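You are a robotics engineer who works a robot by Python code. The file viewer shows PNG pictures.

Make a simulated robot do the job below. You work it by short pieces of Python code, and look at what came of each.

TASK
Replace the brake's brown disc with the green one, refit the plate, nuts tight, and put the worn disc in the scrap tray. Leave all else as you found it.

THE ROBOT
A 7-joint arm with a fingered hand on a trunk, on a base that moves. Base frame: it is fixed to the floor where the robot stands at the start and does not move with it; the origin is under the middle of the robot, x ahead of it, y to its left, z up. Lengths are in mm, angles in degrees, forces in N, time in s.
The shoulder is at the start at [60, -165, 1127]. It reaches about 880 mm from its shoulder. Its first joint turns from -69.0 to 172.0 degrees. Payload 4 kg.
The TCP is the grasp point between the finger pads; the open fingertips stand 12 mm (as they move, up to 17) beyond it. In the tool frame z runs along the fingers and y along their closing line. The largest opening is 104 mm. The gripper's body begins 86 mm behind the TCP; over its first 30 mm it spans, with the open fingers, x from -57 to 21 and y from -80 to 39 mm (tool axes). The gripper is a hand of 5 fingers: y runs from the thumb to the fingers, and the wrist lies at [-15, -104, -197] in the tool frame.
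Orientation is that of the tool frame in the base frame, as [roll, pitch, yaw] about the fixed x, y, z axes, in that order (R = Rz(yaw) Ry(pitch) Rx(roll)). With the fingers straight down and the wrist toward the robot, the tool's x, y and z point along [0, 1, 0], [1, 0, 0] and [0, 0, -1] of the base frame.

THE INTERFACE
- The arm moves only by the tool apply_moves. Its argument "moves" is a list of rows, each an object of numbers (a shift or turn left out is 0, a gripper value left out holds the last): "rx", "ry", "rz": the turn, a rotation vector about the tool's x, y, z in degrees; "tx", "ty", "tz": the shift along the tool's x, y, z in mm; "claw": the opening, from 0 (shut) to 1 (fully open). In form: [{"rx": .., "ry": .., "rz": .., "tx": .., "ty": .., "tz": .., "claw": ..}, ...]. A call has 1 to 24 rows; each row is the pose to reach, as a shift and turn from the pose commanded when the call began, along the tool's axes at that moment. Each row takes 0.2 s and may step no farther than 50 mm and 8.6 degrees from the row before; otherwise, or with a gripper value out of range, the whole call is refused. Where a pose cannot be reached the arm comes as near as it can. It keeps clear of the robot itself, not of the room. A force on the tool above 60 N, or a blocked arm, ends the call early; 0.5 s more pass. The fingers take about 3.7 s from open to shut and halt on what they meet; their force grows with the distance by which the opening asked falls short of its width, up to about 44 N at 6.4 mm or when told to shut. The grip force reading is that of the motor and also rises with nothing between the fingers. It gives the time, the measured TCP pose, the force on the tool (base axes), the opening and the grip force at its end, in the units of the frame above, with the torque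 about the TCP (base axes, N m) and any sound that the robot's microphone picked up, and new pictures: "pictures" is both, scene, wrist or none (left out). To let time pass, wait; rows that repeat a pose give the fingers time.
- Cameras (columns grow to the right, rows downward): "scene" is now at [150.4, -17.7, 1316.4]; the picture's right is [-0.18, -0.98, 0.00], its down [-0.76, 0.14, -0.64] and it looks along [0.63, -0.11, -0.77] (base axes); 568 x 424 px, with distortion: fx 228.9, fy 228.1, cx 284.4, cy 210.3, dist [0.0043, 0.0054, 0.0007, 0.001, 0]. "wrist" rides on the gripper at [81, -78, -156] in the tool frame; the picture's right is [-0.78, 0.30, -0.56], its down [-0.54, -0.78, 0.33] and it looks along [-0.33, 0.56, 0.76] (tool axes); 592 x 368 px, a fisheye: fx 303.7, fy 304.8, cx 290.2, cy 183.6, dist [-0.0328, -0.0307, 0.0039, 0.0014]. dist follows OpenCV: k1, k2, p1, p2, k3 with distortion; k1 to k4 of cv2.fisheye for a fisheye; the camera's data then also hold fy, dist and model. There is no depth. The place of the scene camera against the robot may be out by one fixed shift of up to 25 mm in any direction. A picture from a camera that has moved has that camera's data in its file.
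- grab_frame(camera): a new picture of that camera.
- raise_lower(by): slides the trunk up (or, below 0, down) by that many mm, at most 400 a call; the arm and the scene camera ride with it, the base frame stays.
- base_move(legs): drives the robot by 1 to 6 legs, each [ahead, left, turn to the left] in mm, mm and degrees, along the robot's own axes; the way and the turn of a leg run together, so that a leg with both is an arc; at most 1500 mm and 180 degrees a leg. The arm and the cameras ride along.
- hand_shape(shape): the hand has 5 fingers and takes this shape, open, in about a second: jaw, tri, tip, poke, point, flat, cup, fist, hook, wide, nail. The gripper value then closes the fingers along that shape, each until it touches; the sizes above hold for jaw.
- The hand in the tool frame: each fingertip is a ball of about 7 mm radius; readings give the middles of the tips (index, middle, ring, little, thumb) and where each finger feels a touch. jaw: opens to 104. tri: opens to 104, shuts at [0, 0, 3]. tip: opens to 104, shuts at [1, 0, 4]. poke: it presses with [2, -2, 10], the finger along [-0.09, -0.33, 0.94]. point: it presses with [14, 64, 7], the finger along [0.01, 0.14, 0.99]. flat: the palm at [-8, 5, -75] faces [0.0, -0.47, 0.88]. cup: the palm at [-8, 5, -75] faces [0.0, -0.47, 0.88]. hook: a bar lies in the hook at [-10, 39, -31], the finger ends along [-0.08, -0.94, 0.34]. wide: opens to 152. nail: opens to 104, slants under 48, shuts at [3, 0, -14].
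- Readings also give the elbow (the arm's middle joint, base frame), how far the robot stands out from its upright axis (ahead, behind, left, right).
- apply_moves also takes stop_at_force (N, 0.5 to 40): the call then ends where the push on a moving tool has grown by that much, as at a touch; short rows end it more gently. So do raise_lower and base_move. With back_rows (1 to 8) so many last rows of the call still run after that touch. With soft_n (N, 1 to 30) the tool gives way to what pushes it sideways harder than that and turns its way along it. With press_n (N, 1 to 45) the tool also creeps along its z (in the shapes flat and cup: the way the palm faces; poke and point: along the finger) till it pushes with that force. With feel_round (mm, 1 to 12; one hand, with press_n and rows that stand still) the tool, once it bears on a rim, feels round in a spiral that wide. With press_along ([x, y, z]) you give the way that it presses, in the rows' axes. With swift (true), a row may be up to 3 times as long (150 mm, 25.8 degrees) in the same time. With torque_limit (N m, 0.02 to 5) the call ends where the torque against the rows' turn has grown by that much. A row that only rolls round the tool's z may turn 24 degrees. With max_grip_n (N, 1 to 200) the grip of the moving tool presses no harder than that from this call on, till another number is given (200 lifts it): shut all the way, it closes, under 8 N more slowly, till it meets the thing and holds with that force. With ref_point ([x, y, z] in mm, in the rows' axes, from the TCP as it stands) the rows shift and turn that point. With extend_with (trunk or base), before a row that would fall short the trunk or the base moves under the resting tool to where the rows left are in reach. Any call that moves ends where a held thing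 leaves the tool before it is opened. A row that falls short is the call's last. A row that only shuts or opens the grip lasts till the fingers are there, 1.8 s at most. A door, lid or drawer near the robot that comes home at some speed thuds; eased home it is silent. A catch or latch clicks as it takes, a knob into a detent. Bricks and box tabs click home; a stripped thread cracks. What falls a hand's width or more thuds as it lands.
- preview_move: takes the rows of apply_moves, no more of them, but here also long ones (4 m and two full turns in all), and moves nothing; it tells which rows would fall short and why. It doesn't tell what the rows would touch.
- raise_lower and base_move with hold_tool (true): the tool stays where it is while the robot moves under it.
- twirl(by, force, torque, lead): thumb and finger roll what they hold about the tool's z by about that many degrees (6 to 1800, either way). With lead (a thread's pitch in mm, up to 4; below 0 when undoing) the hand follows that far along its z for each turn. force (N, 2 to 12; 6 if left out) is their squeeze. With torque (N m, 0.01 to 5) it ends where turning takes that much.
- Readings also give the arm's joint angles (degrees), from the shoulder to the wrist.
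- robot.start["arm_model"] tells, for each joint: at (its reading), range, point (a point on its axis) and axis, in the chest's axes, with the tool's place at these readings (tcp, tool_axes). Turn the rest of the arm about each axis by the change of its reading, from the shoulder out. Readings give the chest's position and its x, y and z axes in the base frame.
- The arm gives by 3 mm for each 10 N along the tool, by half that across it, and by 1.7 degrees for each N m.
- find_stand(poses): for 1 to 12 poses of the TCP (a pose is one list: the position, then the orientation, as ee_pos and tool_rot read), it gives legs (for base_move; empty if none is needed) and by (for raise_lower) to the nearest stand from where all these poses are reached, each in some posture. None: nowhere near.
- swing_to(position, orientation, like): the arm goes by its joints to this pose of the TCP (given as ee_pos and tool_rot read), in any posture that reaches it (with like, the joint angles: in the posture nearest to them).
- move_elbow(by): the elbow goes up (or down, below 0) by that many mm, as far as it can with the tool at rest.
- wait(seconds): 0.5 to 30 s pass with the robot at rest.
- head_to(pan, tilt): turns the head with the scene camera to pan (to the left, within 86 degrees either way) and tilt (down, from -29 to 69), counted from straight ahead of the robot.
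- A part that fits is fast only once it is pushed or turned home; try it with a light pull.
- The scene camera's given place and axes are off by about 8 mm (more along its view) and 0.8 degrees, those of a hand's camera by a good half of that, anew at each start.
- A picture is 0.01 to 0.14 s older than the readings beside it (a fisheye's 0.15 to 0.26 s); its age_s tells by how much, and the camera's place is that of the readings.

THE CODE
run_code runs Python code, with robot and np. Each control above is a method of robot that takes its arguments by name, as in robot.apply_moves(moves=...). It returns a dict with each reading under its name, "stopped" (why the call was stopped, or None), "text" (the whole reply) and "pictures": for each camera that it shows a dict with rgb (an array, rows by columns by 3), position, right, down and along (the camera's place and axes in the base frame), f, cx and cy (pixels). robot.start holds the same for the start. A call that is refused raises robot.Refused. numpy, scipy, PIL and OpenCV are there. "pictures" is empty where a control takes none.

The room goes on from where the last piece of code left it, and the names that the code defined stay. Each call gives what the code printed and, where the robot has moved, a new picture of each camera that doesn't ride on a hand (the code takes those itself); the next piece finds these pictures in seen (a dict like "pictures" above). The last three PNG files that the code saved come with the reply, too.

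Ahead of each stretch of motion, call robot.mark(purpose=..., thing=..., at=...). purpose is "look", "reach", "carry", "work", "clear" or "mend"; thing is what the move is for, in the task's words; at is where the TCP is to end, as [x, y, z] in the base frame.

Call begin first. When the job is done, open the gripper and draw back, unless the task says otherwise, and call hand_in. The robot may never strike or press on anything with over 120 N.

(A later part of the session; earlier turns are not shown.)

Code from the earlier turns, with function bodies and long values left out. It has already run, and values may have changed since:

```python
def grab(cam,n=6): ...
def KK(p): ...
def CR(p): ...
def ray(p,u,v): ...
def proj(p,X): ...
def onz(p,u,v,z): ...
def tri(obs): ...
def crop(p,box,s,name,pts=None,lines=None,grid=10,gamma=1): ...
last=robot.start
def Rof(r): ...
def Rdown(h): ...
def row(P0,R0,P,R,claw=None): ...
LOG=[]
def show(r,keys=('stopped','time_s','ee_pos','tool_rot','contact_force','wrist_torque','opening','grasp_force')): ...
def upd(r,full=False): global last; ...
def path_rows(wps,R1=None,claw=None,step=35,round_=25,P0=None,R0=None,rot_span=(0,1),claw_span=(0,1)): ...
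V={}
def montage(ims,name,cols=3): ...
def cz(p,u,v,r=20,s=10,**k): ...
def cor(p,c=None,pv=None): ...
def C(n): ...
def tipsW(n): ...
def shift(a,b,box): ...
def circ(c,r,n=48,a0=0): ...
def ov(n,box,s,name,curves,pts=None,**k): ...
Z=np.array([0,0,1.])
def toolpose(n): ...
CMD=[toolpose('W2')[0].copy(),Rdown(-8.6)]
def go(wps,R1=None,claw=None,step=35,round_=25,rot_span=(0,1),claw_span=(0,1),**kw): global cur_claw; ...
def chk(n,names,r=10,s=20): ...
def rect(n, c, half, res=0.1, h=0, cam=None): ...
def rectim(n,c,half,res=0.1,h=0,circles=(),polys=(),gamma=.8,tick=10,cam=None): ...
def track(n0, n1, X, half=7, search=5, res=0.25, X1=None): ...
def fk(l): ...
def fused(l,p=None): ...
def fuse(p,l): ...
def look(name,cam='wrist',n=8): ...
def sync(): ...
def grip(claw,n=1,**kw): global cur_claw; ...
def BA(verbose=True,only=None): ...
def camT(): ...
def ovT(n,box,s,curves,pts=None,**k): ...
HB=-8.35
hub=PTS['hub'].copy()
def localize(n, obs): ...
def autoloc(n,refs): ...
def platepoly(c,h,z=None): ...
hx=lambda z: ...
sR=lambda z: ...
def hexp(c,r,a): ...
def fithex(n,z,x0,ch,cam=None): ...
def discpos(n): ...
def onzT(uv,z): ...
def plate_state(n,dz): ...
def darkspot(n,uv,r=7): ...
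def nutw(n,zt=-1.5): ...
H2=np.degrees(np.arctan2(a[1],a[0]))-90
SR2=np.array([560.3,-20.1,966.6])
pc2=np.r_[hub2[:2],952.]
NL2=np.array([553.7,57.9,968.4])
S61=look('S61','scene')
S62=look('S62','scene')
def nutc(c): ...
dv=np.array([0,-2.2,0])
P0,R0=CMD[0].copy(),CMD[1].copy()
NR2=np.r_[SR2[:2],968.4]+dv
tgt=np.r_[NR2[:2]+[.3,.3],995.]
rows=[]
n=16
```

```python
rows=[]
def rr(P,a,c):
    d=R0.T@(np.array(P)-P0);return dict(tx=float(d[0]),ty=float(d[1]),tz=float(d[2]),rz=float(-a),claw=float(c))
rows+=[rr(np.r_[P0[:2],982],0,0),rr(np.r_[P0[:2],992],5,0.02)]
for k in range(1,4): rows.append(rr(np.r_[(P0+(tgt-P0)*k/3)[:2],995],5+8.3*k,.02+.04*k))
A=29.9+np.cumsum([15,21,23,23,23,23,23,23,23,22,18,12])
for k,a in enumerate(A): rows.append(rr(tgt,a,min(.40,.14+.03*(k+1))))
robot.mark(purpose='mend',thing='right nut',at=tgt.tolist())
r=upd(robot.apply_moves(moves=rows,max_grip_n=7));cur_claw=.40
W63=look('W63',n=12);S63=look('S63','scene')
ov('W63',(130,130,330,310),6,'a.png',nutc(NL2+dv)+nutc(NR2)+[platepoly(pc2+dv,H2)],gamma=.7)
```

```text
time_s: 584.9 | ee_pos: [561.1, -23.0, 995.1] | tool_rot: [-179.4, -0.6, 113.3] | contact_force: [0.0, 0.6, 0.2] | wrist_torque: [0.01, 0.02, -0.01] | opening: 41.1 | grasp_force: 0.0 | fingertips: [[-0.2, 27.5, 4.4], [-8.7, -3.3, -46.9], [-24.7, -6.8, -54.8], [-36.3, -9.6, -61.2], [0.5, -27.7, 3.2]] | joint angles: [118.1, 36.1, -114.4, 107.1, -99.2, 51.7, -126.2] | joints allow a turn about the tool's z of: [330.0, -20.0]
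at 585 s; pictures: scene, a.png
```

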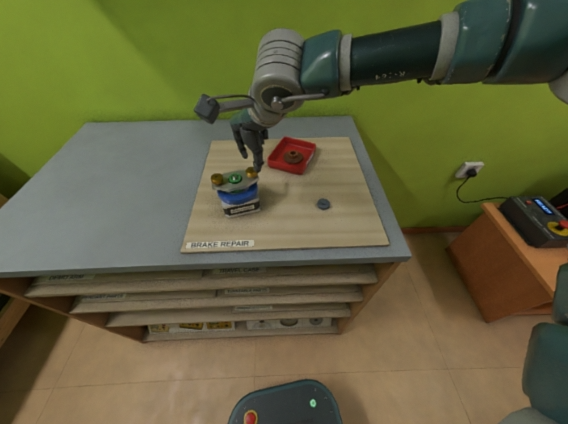

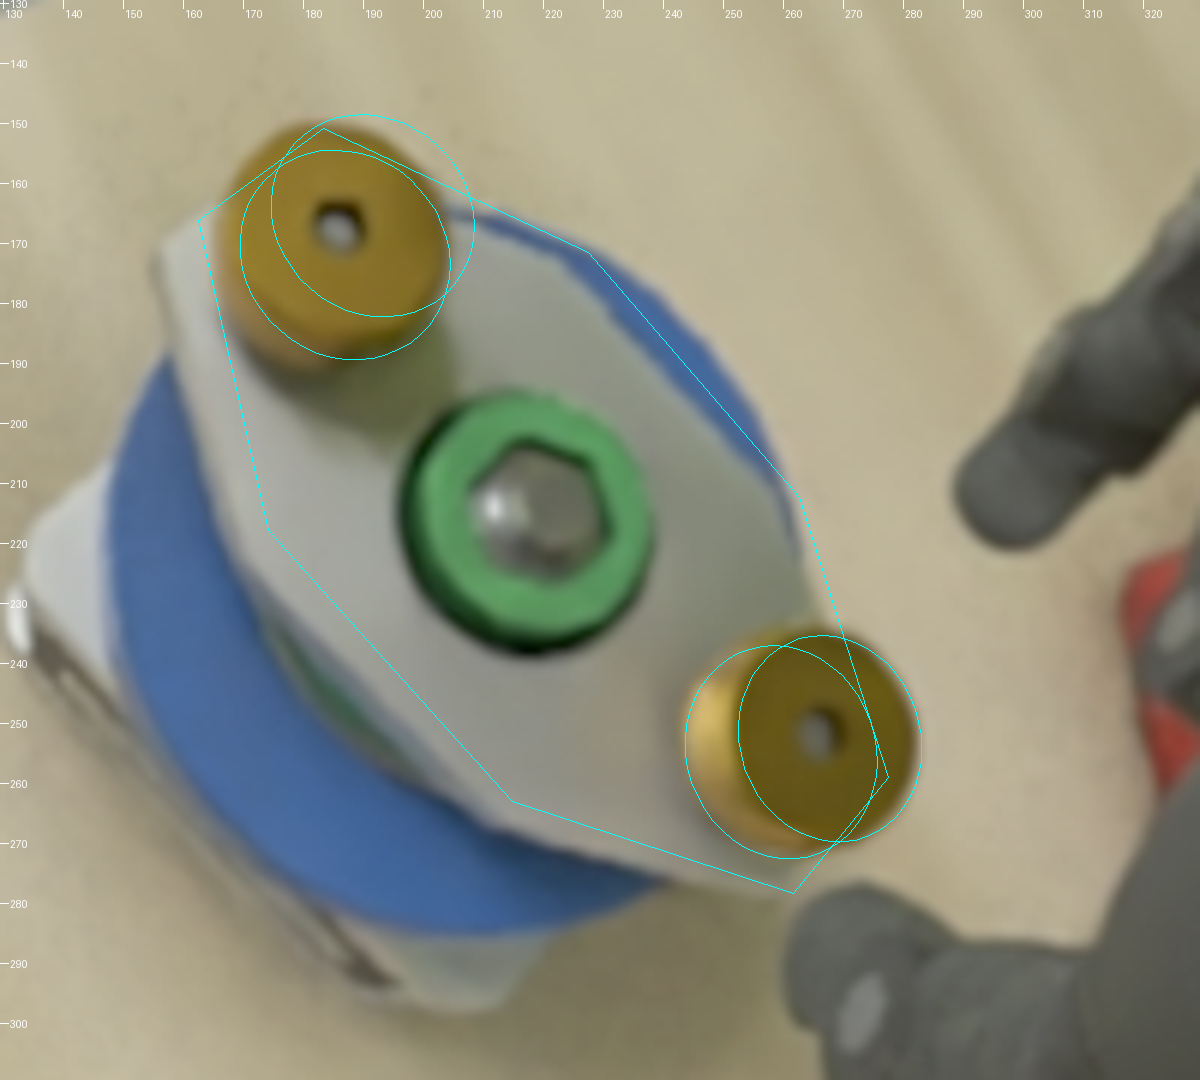

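```python
c=C('W63');NR3=onz(c,266.7,251.7,968.4);NL3=onz(c,186,166.8,968.4);a=NL3-NR3;H3=np.degrees(np.arctan2(a[1],a[0]))-90;print(NR3,NL3,H3,np.linalg.norm(a))
CMD[0],CMD[1]=toolpose('W63')
t=np.r_[NR3[:2]+[0,.2],966.6]
robot.mark(purpose='reach',thing='right nut',at=t.tolist())
go(t,Rdown(23),step=8,stop_at_force=4)
W64=look('W64',n=10)
montage([ovT(n,(210,200,340,330),5,[circ((0,-.7,-1.5),12)],pts=[(0,-.7,-1.5)],gamma=.7) for n in ('W11','W64')],'a.png',2)
print(fused(last)[0])
```

```text
[559.74 -21.11 968.4 ] [549.42  56.86 968.4 ] 7.5420679203795515 78.64786584329889
time_s: 586.5 | ee_pos: [559.9, -22.9, 966.7] | tool_rot: [-179.8, -0.1, 112.5] | contact_force: [-0.4, -0.4, -0.1] | wrist_torque: [0.02, 0.02, 0.0] | opening: 41.1 | grasp_force: 0.0 | fingertips: [[-0.2, 27.5, 4.4], [-8.7, -3.3, -46.9], [-24.7, -6.8, -54.8], [-36.3, -9.6, -61.2], [0.5, -27.7, 3.2]] | joint angles: [116.5, 35.3, -117.0, 108.5, -105.0, 49.7, -120.9] | joints allow a turn about the tool's z of: [330.0, -30.0]
   reading - aim [ 0.16 -1.99  0.1 ]
[559.45 -21.58 966.67]
at 587 s; pictures: scene, a.png
```

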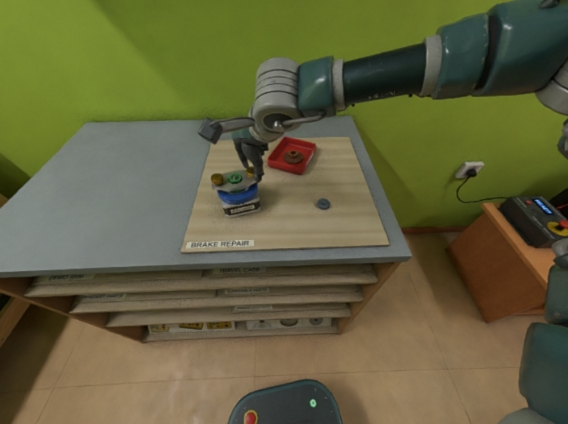

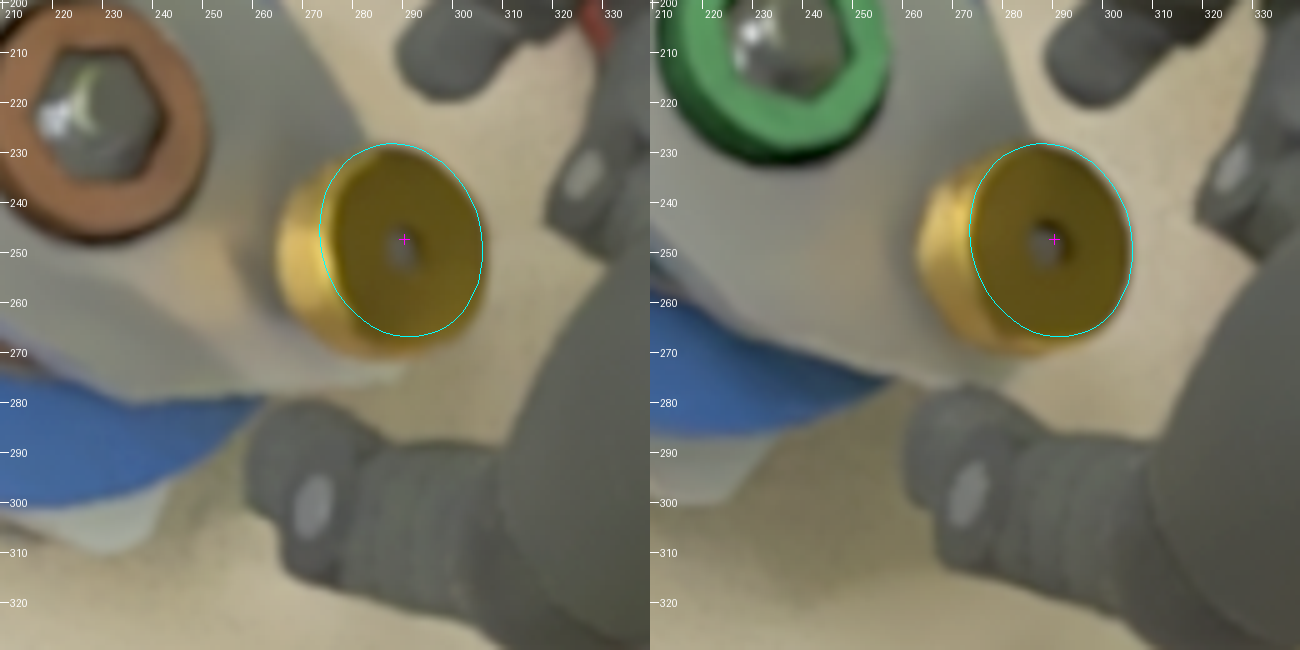

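```python
robot.mark(purpose='work',thing='right nut',at=t.tolist())
upd(robot.apply_moves(moves=[dict(tx=.3,ty=-.6,tz=.3,claw=0)]*2,max_grip_n=15));cur_claw=0
hi=0
for i in range(4):
    r=upd(robot.apply_moves(moves=[dict(rz=2.5*k) for k in range(1,5)],max_grip_n=15,torque_limit=0.25))
    hi+=r['wrist_torque'][2]>.14
    if hi>=2 or r['stopped'] or np.linalg.norm(r['contact_force'])>4: break
W65=look('W65',n=10);S65=look('S65','scene')
montage([ovT(n,(210,200,340,330),5,[circ((0,-.7,-1.5),12)],pts=[(0,-.7,-1.5)],gamma=.7) for n in ('W64','W65')],'a.png',2)
montage([crop(V[n],(195,150,275,225),7,None,gamma=.7) for n in ('S63','S65')],'b.png',2)
print('brake shift px',shift(S63,S65,(215,192,265,222)),'tray',shift(S63,S65,(275,132,335,213)))
```

```text
time_s: 588.4 | ee_pos: [560.2, -22.9, 966.7] | tool_rot: [-179.9, -0.1, 112.7] | contact_force: [0.7, -0.7, 0.2] | wrist_torque: [0.0, -0.02, -0.03] | opening: 20.1 | grasp_force: 15.0 | fingertips: [[-0.1, 16.0, 3.8], [-8.6, -2.9, -54.3], [-25.3, -6.7, -62.2], [-35.9, -7.8, -66.6], [-0.6, -18.4, 3.7]] | touch: [[0.1, 11.6, 4.4], -, -, -, [-0.2, -13.9, 3.6]] | joint angles: [116.5, 35.3, -117.0, 108.5, -105.0, 49.7, -120.9] | joints allow a turn about the tool's z of: [330.0, -30.0]
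time_s: 589.7 | ee_pos: [561.2, -20.9, 966.3] | tool_rot: [180.0, -0.4, 102.8] | contact_force: [0.1, -0.3, 0.7] | wrist_torque: [0.02, 0.02, 0.03] | opening: 18.5 | grasp_force: 8.8 | fingertips: [[1.3, 16.0, 4.4], [-8.1, -1.8, -58.2], [-24.6, -4.0, -65.8], [-36.9, -4.6, -69.7], [-1.0, -18.7, 2.5]] | touch: [[1.2, 12.4, 4.3], -, -, -, [-0.8, -14.1, 3.3]] | joint angles: [116.9, 33.3, -117.0, 109.4, -109.1, 55.3, -107.6] | joints allow a turn about the tool's z of: [320.0, -40.0]
time_s: 590.9 | ee_pos: [561.0, -20.4, 966.0] | tool_rot: [-179.9, -0.4, 93.0] | contact_force: [1.6, 0.4, -0.5] | wrist_torque: [-0.03, -0.04, 0.11] | opening: 19.2 | grasp_force: 15.3 | fingertips: [[0.9, 15.0, 4.0], [-8.1, -1.8, -58.2], [-24.6, -4.0, -65.8], [-36.9, -4.6, -69.7], [-2.2, -18.1, 3.4]] | touch: [[0.5, 12.8, 3.4], -, -, -, [-1.7, -13.1, 4.0]] | joint angles: [117.1, 30.6, -116.9, 109.4, -110.3, 61.6, -96.6] | joints allow a turn about the tool's z of: [310.0, -50.0]
time_s: 592.0 | ee_pos: [560.9, -21.7, 967.4] | tool_rot: [179.9, -0.4, 82.9] | contact_force: [-2.0, -0.6, -0.1] | wrist_torque: [0.0, 0.0, 0.13] | opening: 18.6 | grasp_force: 15.2 | fingertips: [[-0.6, 16.0, 3.8], [-8.1, -1.8, -58.2], [-24.6, -4.0, -65.8], [-36.9, -4.6, -69.7], [-1.8, -18.9, 2.9]] | touch: [[-0.6, 12.1, 2.8], -, -, -, [-0.4, -14.2, 3.3]] | joint angles: [117.3, 27.5, -116.8, 108.6, -110.1, 68.0, -86.3] | joints allow a turn about the tool's z of: [300.0, -60.0]
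time_s: 593.2 | ee_pos: [560.5, -21.6, 967.8] | tool_rot: [-179.8, -0.3, 73.1] | contact_force: [2.0, -1.6, -0.1] | wrist_torque: [0.01, 0.01, 0.19] | opening: 18.9 | grasp_force: 15.0 | fingertips: [[-0.6, 16.0, 3.8], [-8.1, -1.8, -58.2], [-24.6, -4.0, -65.8], [-36.9, -4.6, -69.7], [-1.1, -18.7, 2.9]] | touch: [[-0.6, 12.6, 3.3], -, -, -, [-0.4, -14.3, 3.0]] | joint angles: [118.1, 24.1, -117.5, 106.9, -107.5, 73.3, -77.4] | joints allow a turn about the tool's z of: [290.0, -70.0]
brake shift px [ 0.17 -0.11] tray [ 0.16 -0.11]
at 593 s; pictures: scene, a.png, b.png
```

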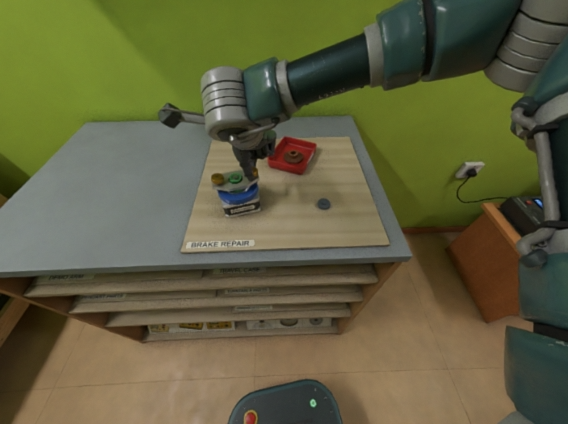

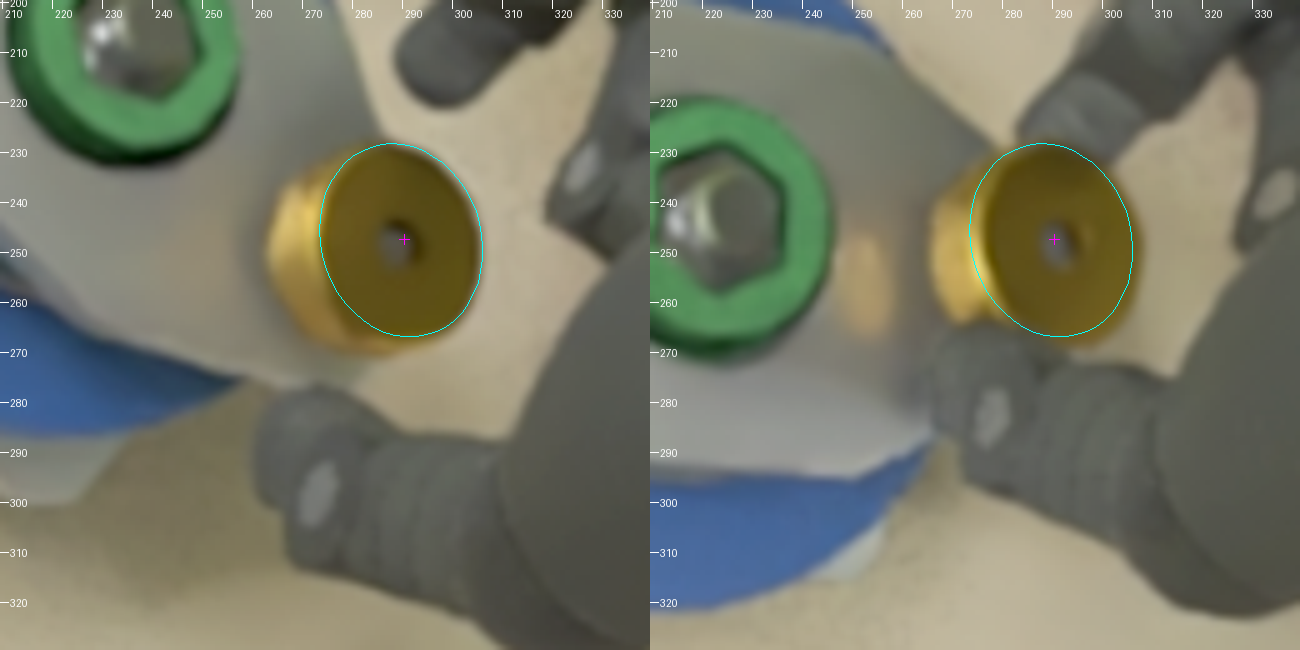

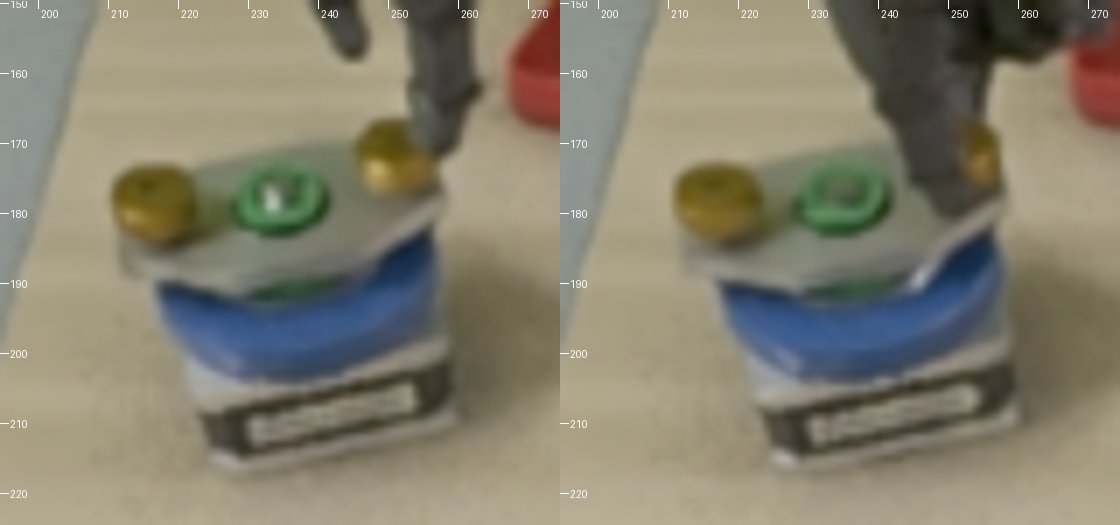

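```python
robot.mark(purpose='work',thing='right nut',at=t.tolist())
for i in range(2):
    r=upd(robot.apply_moves(moves=[dict(rz=2.5*k) for k in range(1,5)],max_grip_n=15,torque_limit=0.15))
    if r['wrist_torque'][2]>.28 or r['stopped'] or np.linalg.norm(r['contact_force'])>4.5: break
W66=look('W66',n=10);S66=look('S66','scene')
montage([ovT(n,(210,200,340,330),5,[circ((0,-.7,-1.5),12)],pts=[(0,-.7,-1.5)],gamma=.7) for n in ('W65','W66')],'a.png',2)
montage([crop(V[n],(195,150,275,225),7,None,gamma=.7) for n in ('S65','S66')],'b.png',2)
print('brake shift px',shift(S65,S66,(215,192,265,222)),'tray',shift(S65,S66,(275,132,335,213)))
```

```text
time_s: 594.4 | ee_pos: [562.7, -18.9, 966.9] | tool_rot: [-179.8, -0.4, 62.8] | contact_force: [4.6, 5.0, -0.4] | wrist_torque: [0.0, -0.05, 0.03] | opening: 18.5 | grasp_force: 15.4 | fingertips: [[0.0, 15.1, 3.7], [-8.1, -1.8, -58.2], [-24.6, -4.0, -65.8], [-36.9, -4.6, -69.7], [7.6, -14.2, 1.9]] | touch: [[-1.3, 11.3, 3.7], -, -, -, [4.6, -9.7, 2.6]] | joint angles: [117.7, 20.7, -117.2, 104.2, -104.7, 79.1, -68.9] | joints allow a turn about the tool's z of: [280.0, -80.0]
brake shift px [0.8  0.02] tray [0.5  0.04]
at 594 s; pictures: scene, a.png, b.png
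```

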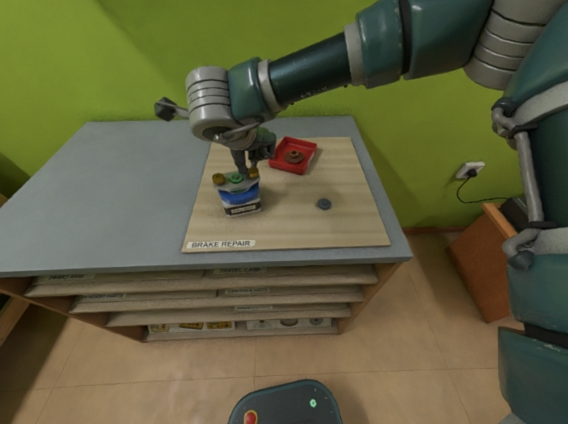

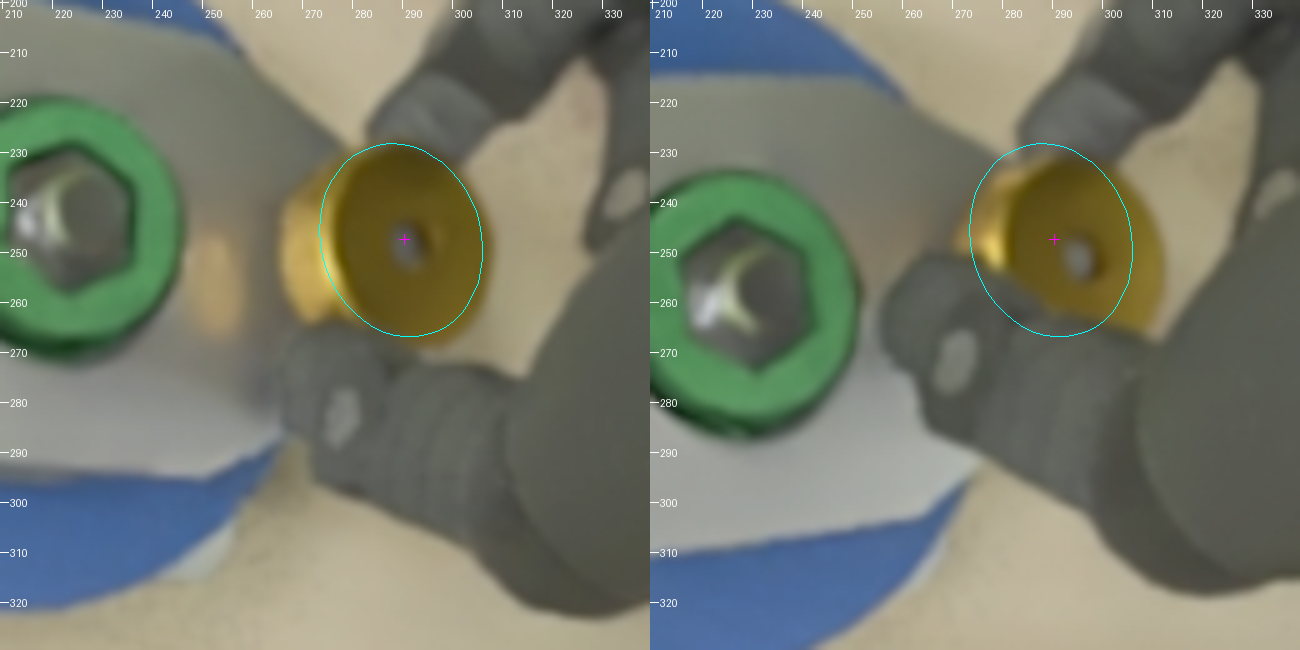

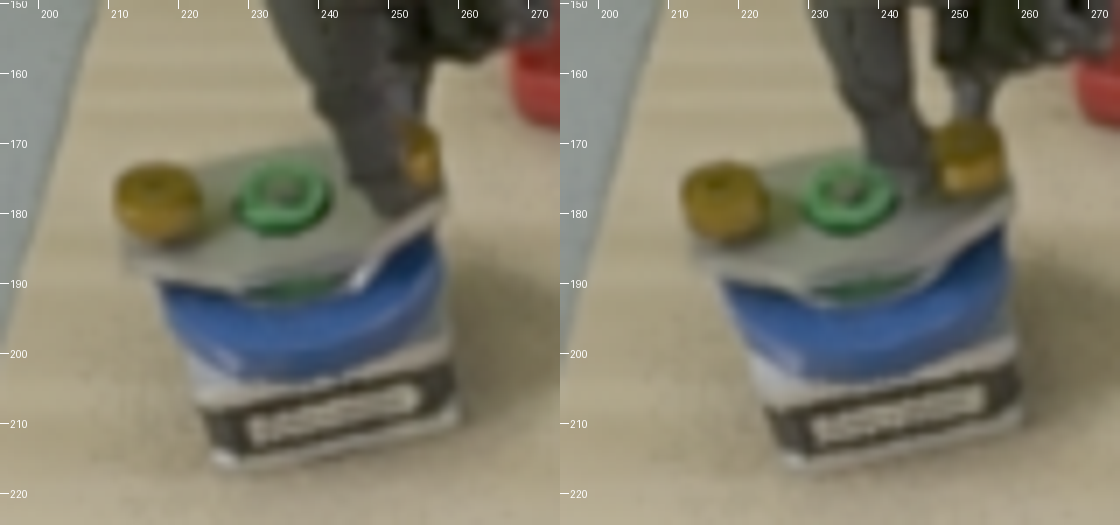

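```python
robot.mark(purpose='clear',thing='right nut',at=[470,-40,1090])
upd(robot.apply_moves(moves=[dict(claw=.36)],max_grip_n=7));cur_claw=.36
sync();p=CMD[0].copy()
go([[p[0],p[1],1030],[470,-40,1090]],Rdown(-8),claw=.7,step=22,round_=30,rot_span=(.25,1),claw_span=(.3,1))
W68=look('W68',n=14);S68=look('S68','scene',n=14)
crop(W68,(0,0,592,368),2.3,'a.png',grid=50)
q=proj(C('W68'),[555,18,955])[0];cz(W68,*q,65,7,gamma=.8).save('b.png')
montage([crop(V[n],(175,125,400,255),5,None,gamma=.8,grid=20) for n in ('S0','S68')],'c.png',1)
print([l['text'] for l in LOG if any(w in l['text'].lower() for w in ('sound','crack','thud','click','heard'))])
```

```text
time_s: 596.3 | ee_pos: [561.8, -19.8, 965.7] | tool_rot: [-179.8, -0.3, 62.8] | contact_force: [0.1, -0.5, -0.7] | mean force: [1.61, 1.31, 0.1] | wrist_torque: [0.0, -0.02, 0.01] | opening: 35.9 | grasp_force: 0.0 | fingertips: [[0.5, 26.1, 4.1], [-7.5, -3.3, -48.8], [-26.2, -7.7, -56.9], [-37.1, -6.8, -64.3], [0.2, -27.5, 2.6]] | joint angles: [117.6, 20.5, -117.1, 103.9, -104.6, 79.2, -69.1] | joints allow a turn about the tool's z of: [270.0, -80.0]
time_s: 598.9 | ee_pos: [469.7, -43.7, 1090.5] | tool_rot: [179.9, 0.5, 81.9] | contact_force: [0.2, 0.5, -0.1] | wrist_torque: [-0.02, -0.01, 0.0] | opening: 72.2 | grasp_force: 0.1 | fingertips: [[-0.4, 42.5, 3.9], [-7.5, -3.3, -48.8], [-24.6, -7.2, -54.3], [-35.9, -8.5, -61.8], [-0.2, -44.1, 2.9]] | joint angles: [132.8, 35.3, -106.8, 120.4, -93.1, 81.5, -88.9] | joints allow a turn about the tool's z of: [300.0, -60.0]
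   reading - aim [-0.3 -3.7  0.5]
[]
at 599 s; pictures: scene, a.png, b.png, c.png
```

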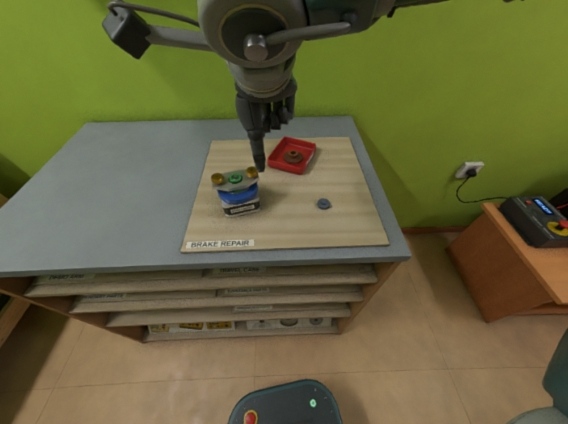

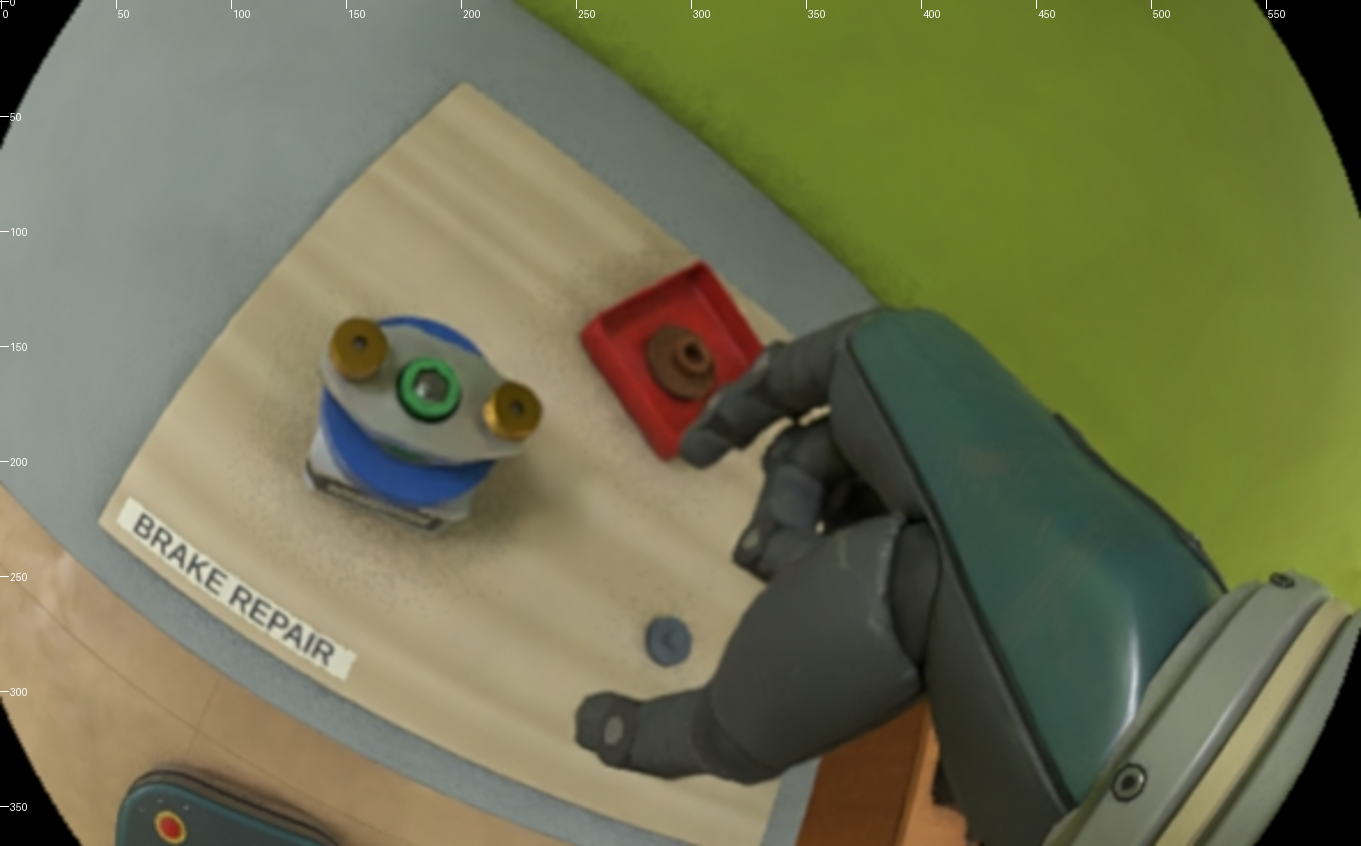

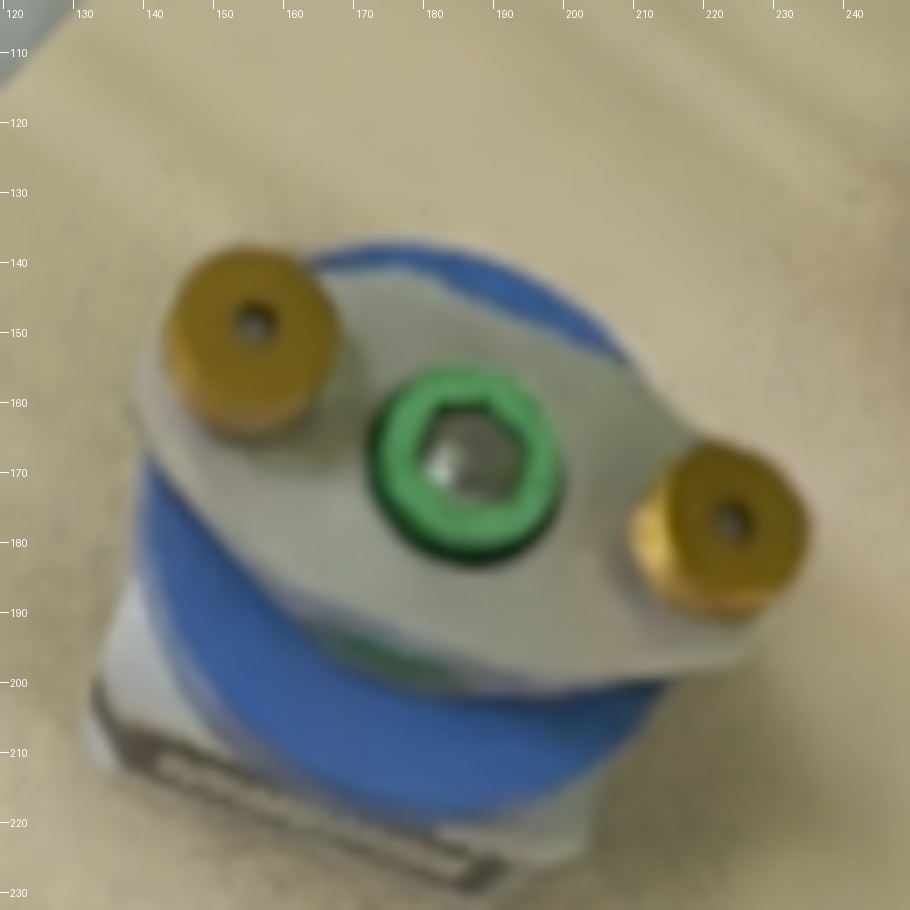

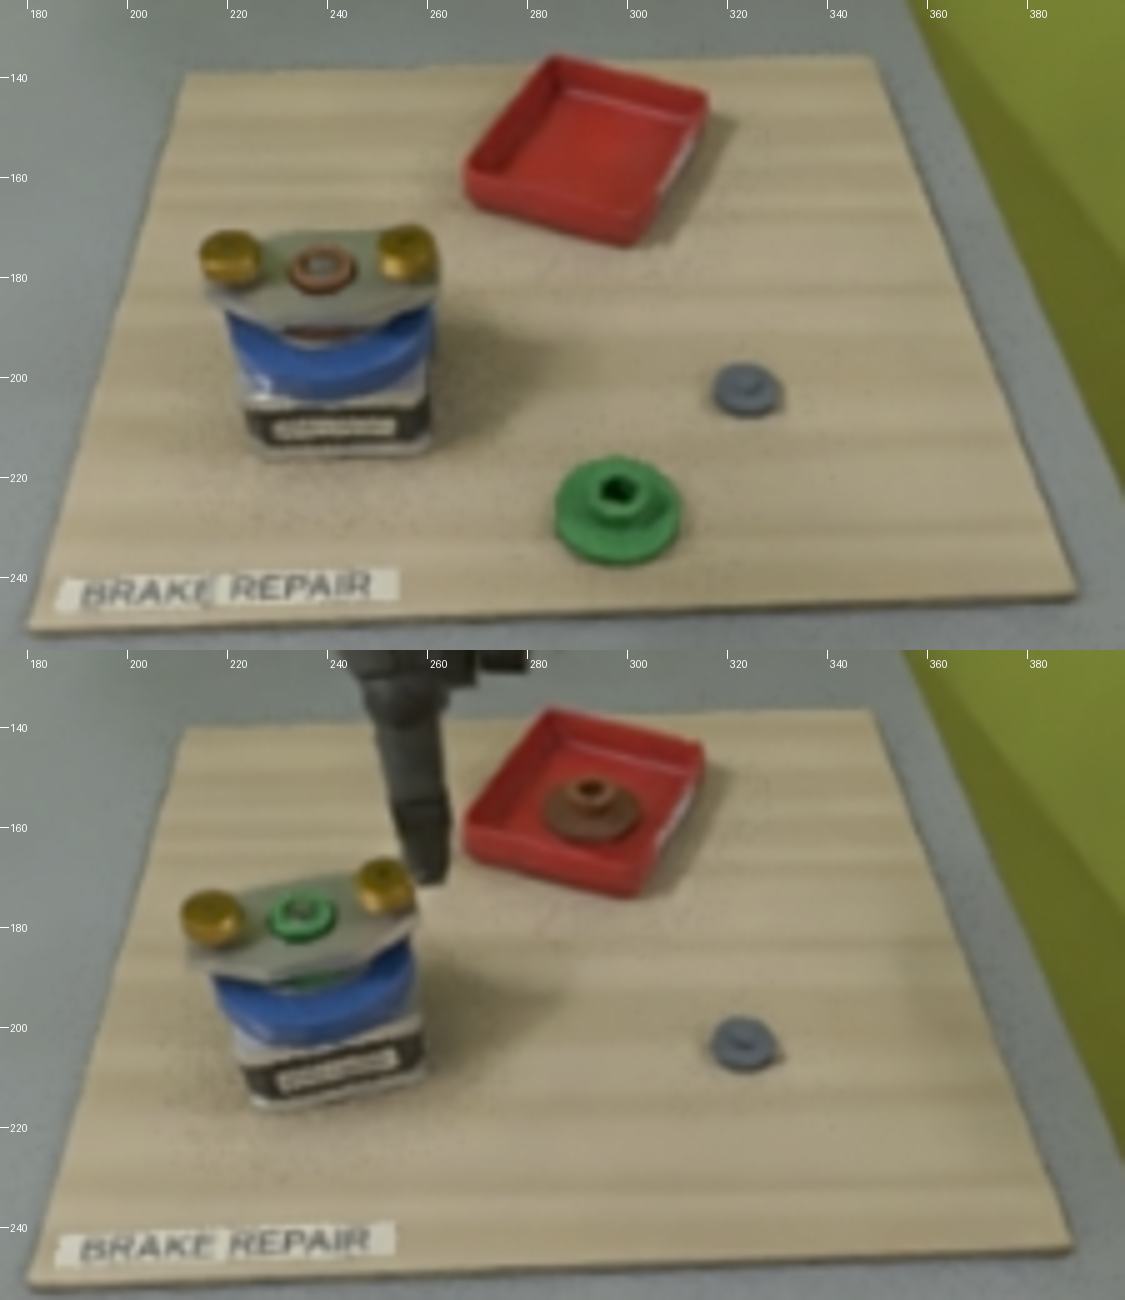

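```python
autoloc('W68',[('W10','NL',12),('W10','FL',20)])
c=C('W68');a=onz(c,155.8,148.4,968.4);b=onz(c,224.7,177,968.4);d=a-b
print('centre shift',((a+b)/2-hub)[:2],np.linalg.norm(((a+b)/2-hub)[:2]),'turn',np.degrees(np.arctan2(d[1],d[0]))-90-HB,'nut spacing',np.linalg.norm(d))
print('largest force read',max(np.linalg.norm(l['contact_force']) for l in LOG))
```

```text
[439.63 157.4  869.34] [-0.6 -1.6  0. ] 0.989
   [854.62  94.41 869.34] [-2.4 -0.8  0. ] 0.985
W68 pv [ 0.15  0.39  0.33  0.09 -0.08 -0.02] res [-0.32 -0.1   0.18 -0.13] tool [ 469.9   -42.05 1090.2 ]
centre shift [8.69 7.46] 11.450681367008347 turn 13.306714247548234 nut spacing 78.86442581546295
largest force read 6.805879810869421
at 599 s; pictures: none, as the robot has not moved
```

Request:
hand_in()

```text
Handed in.
```

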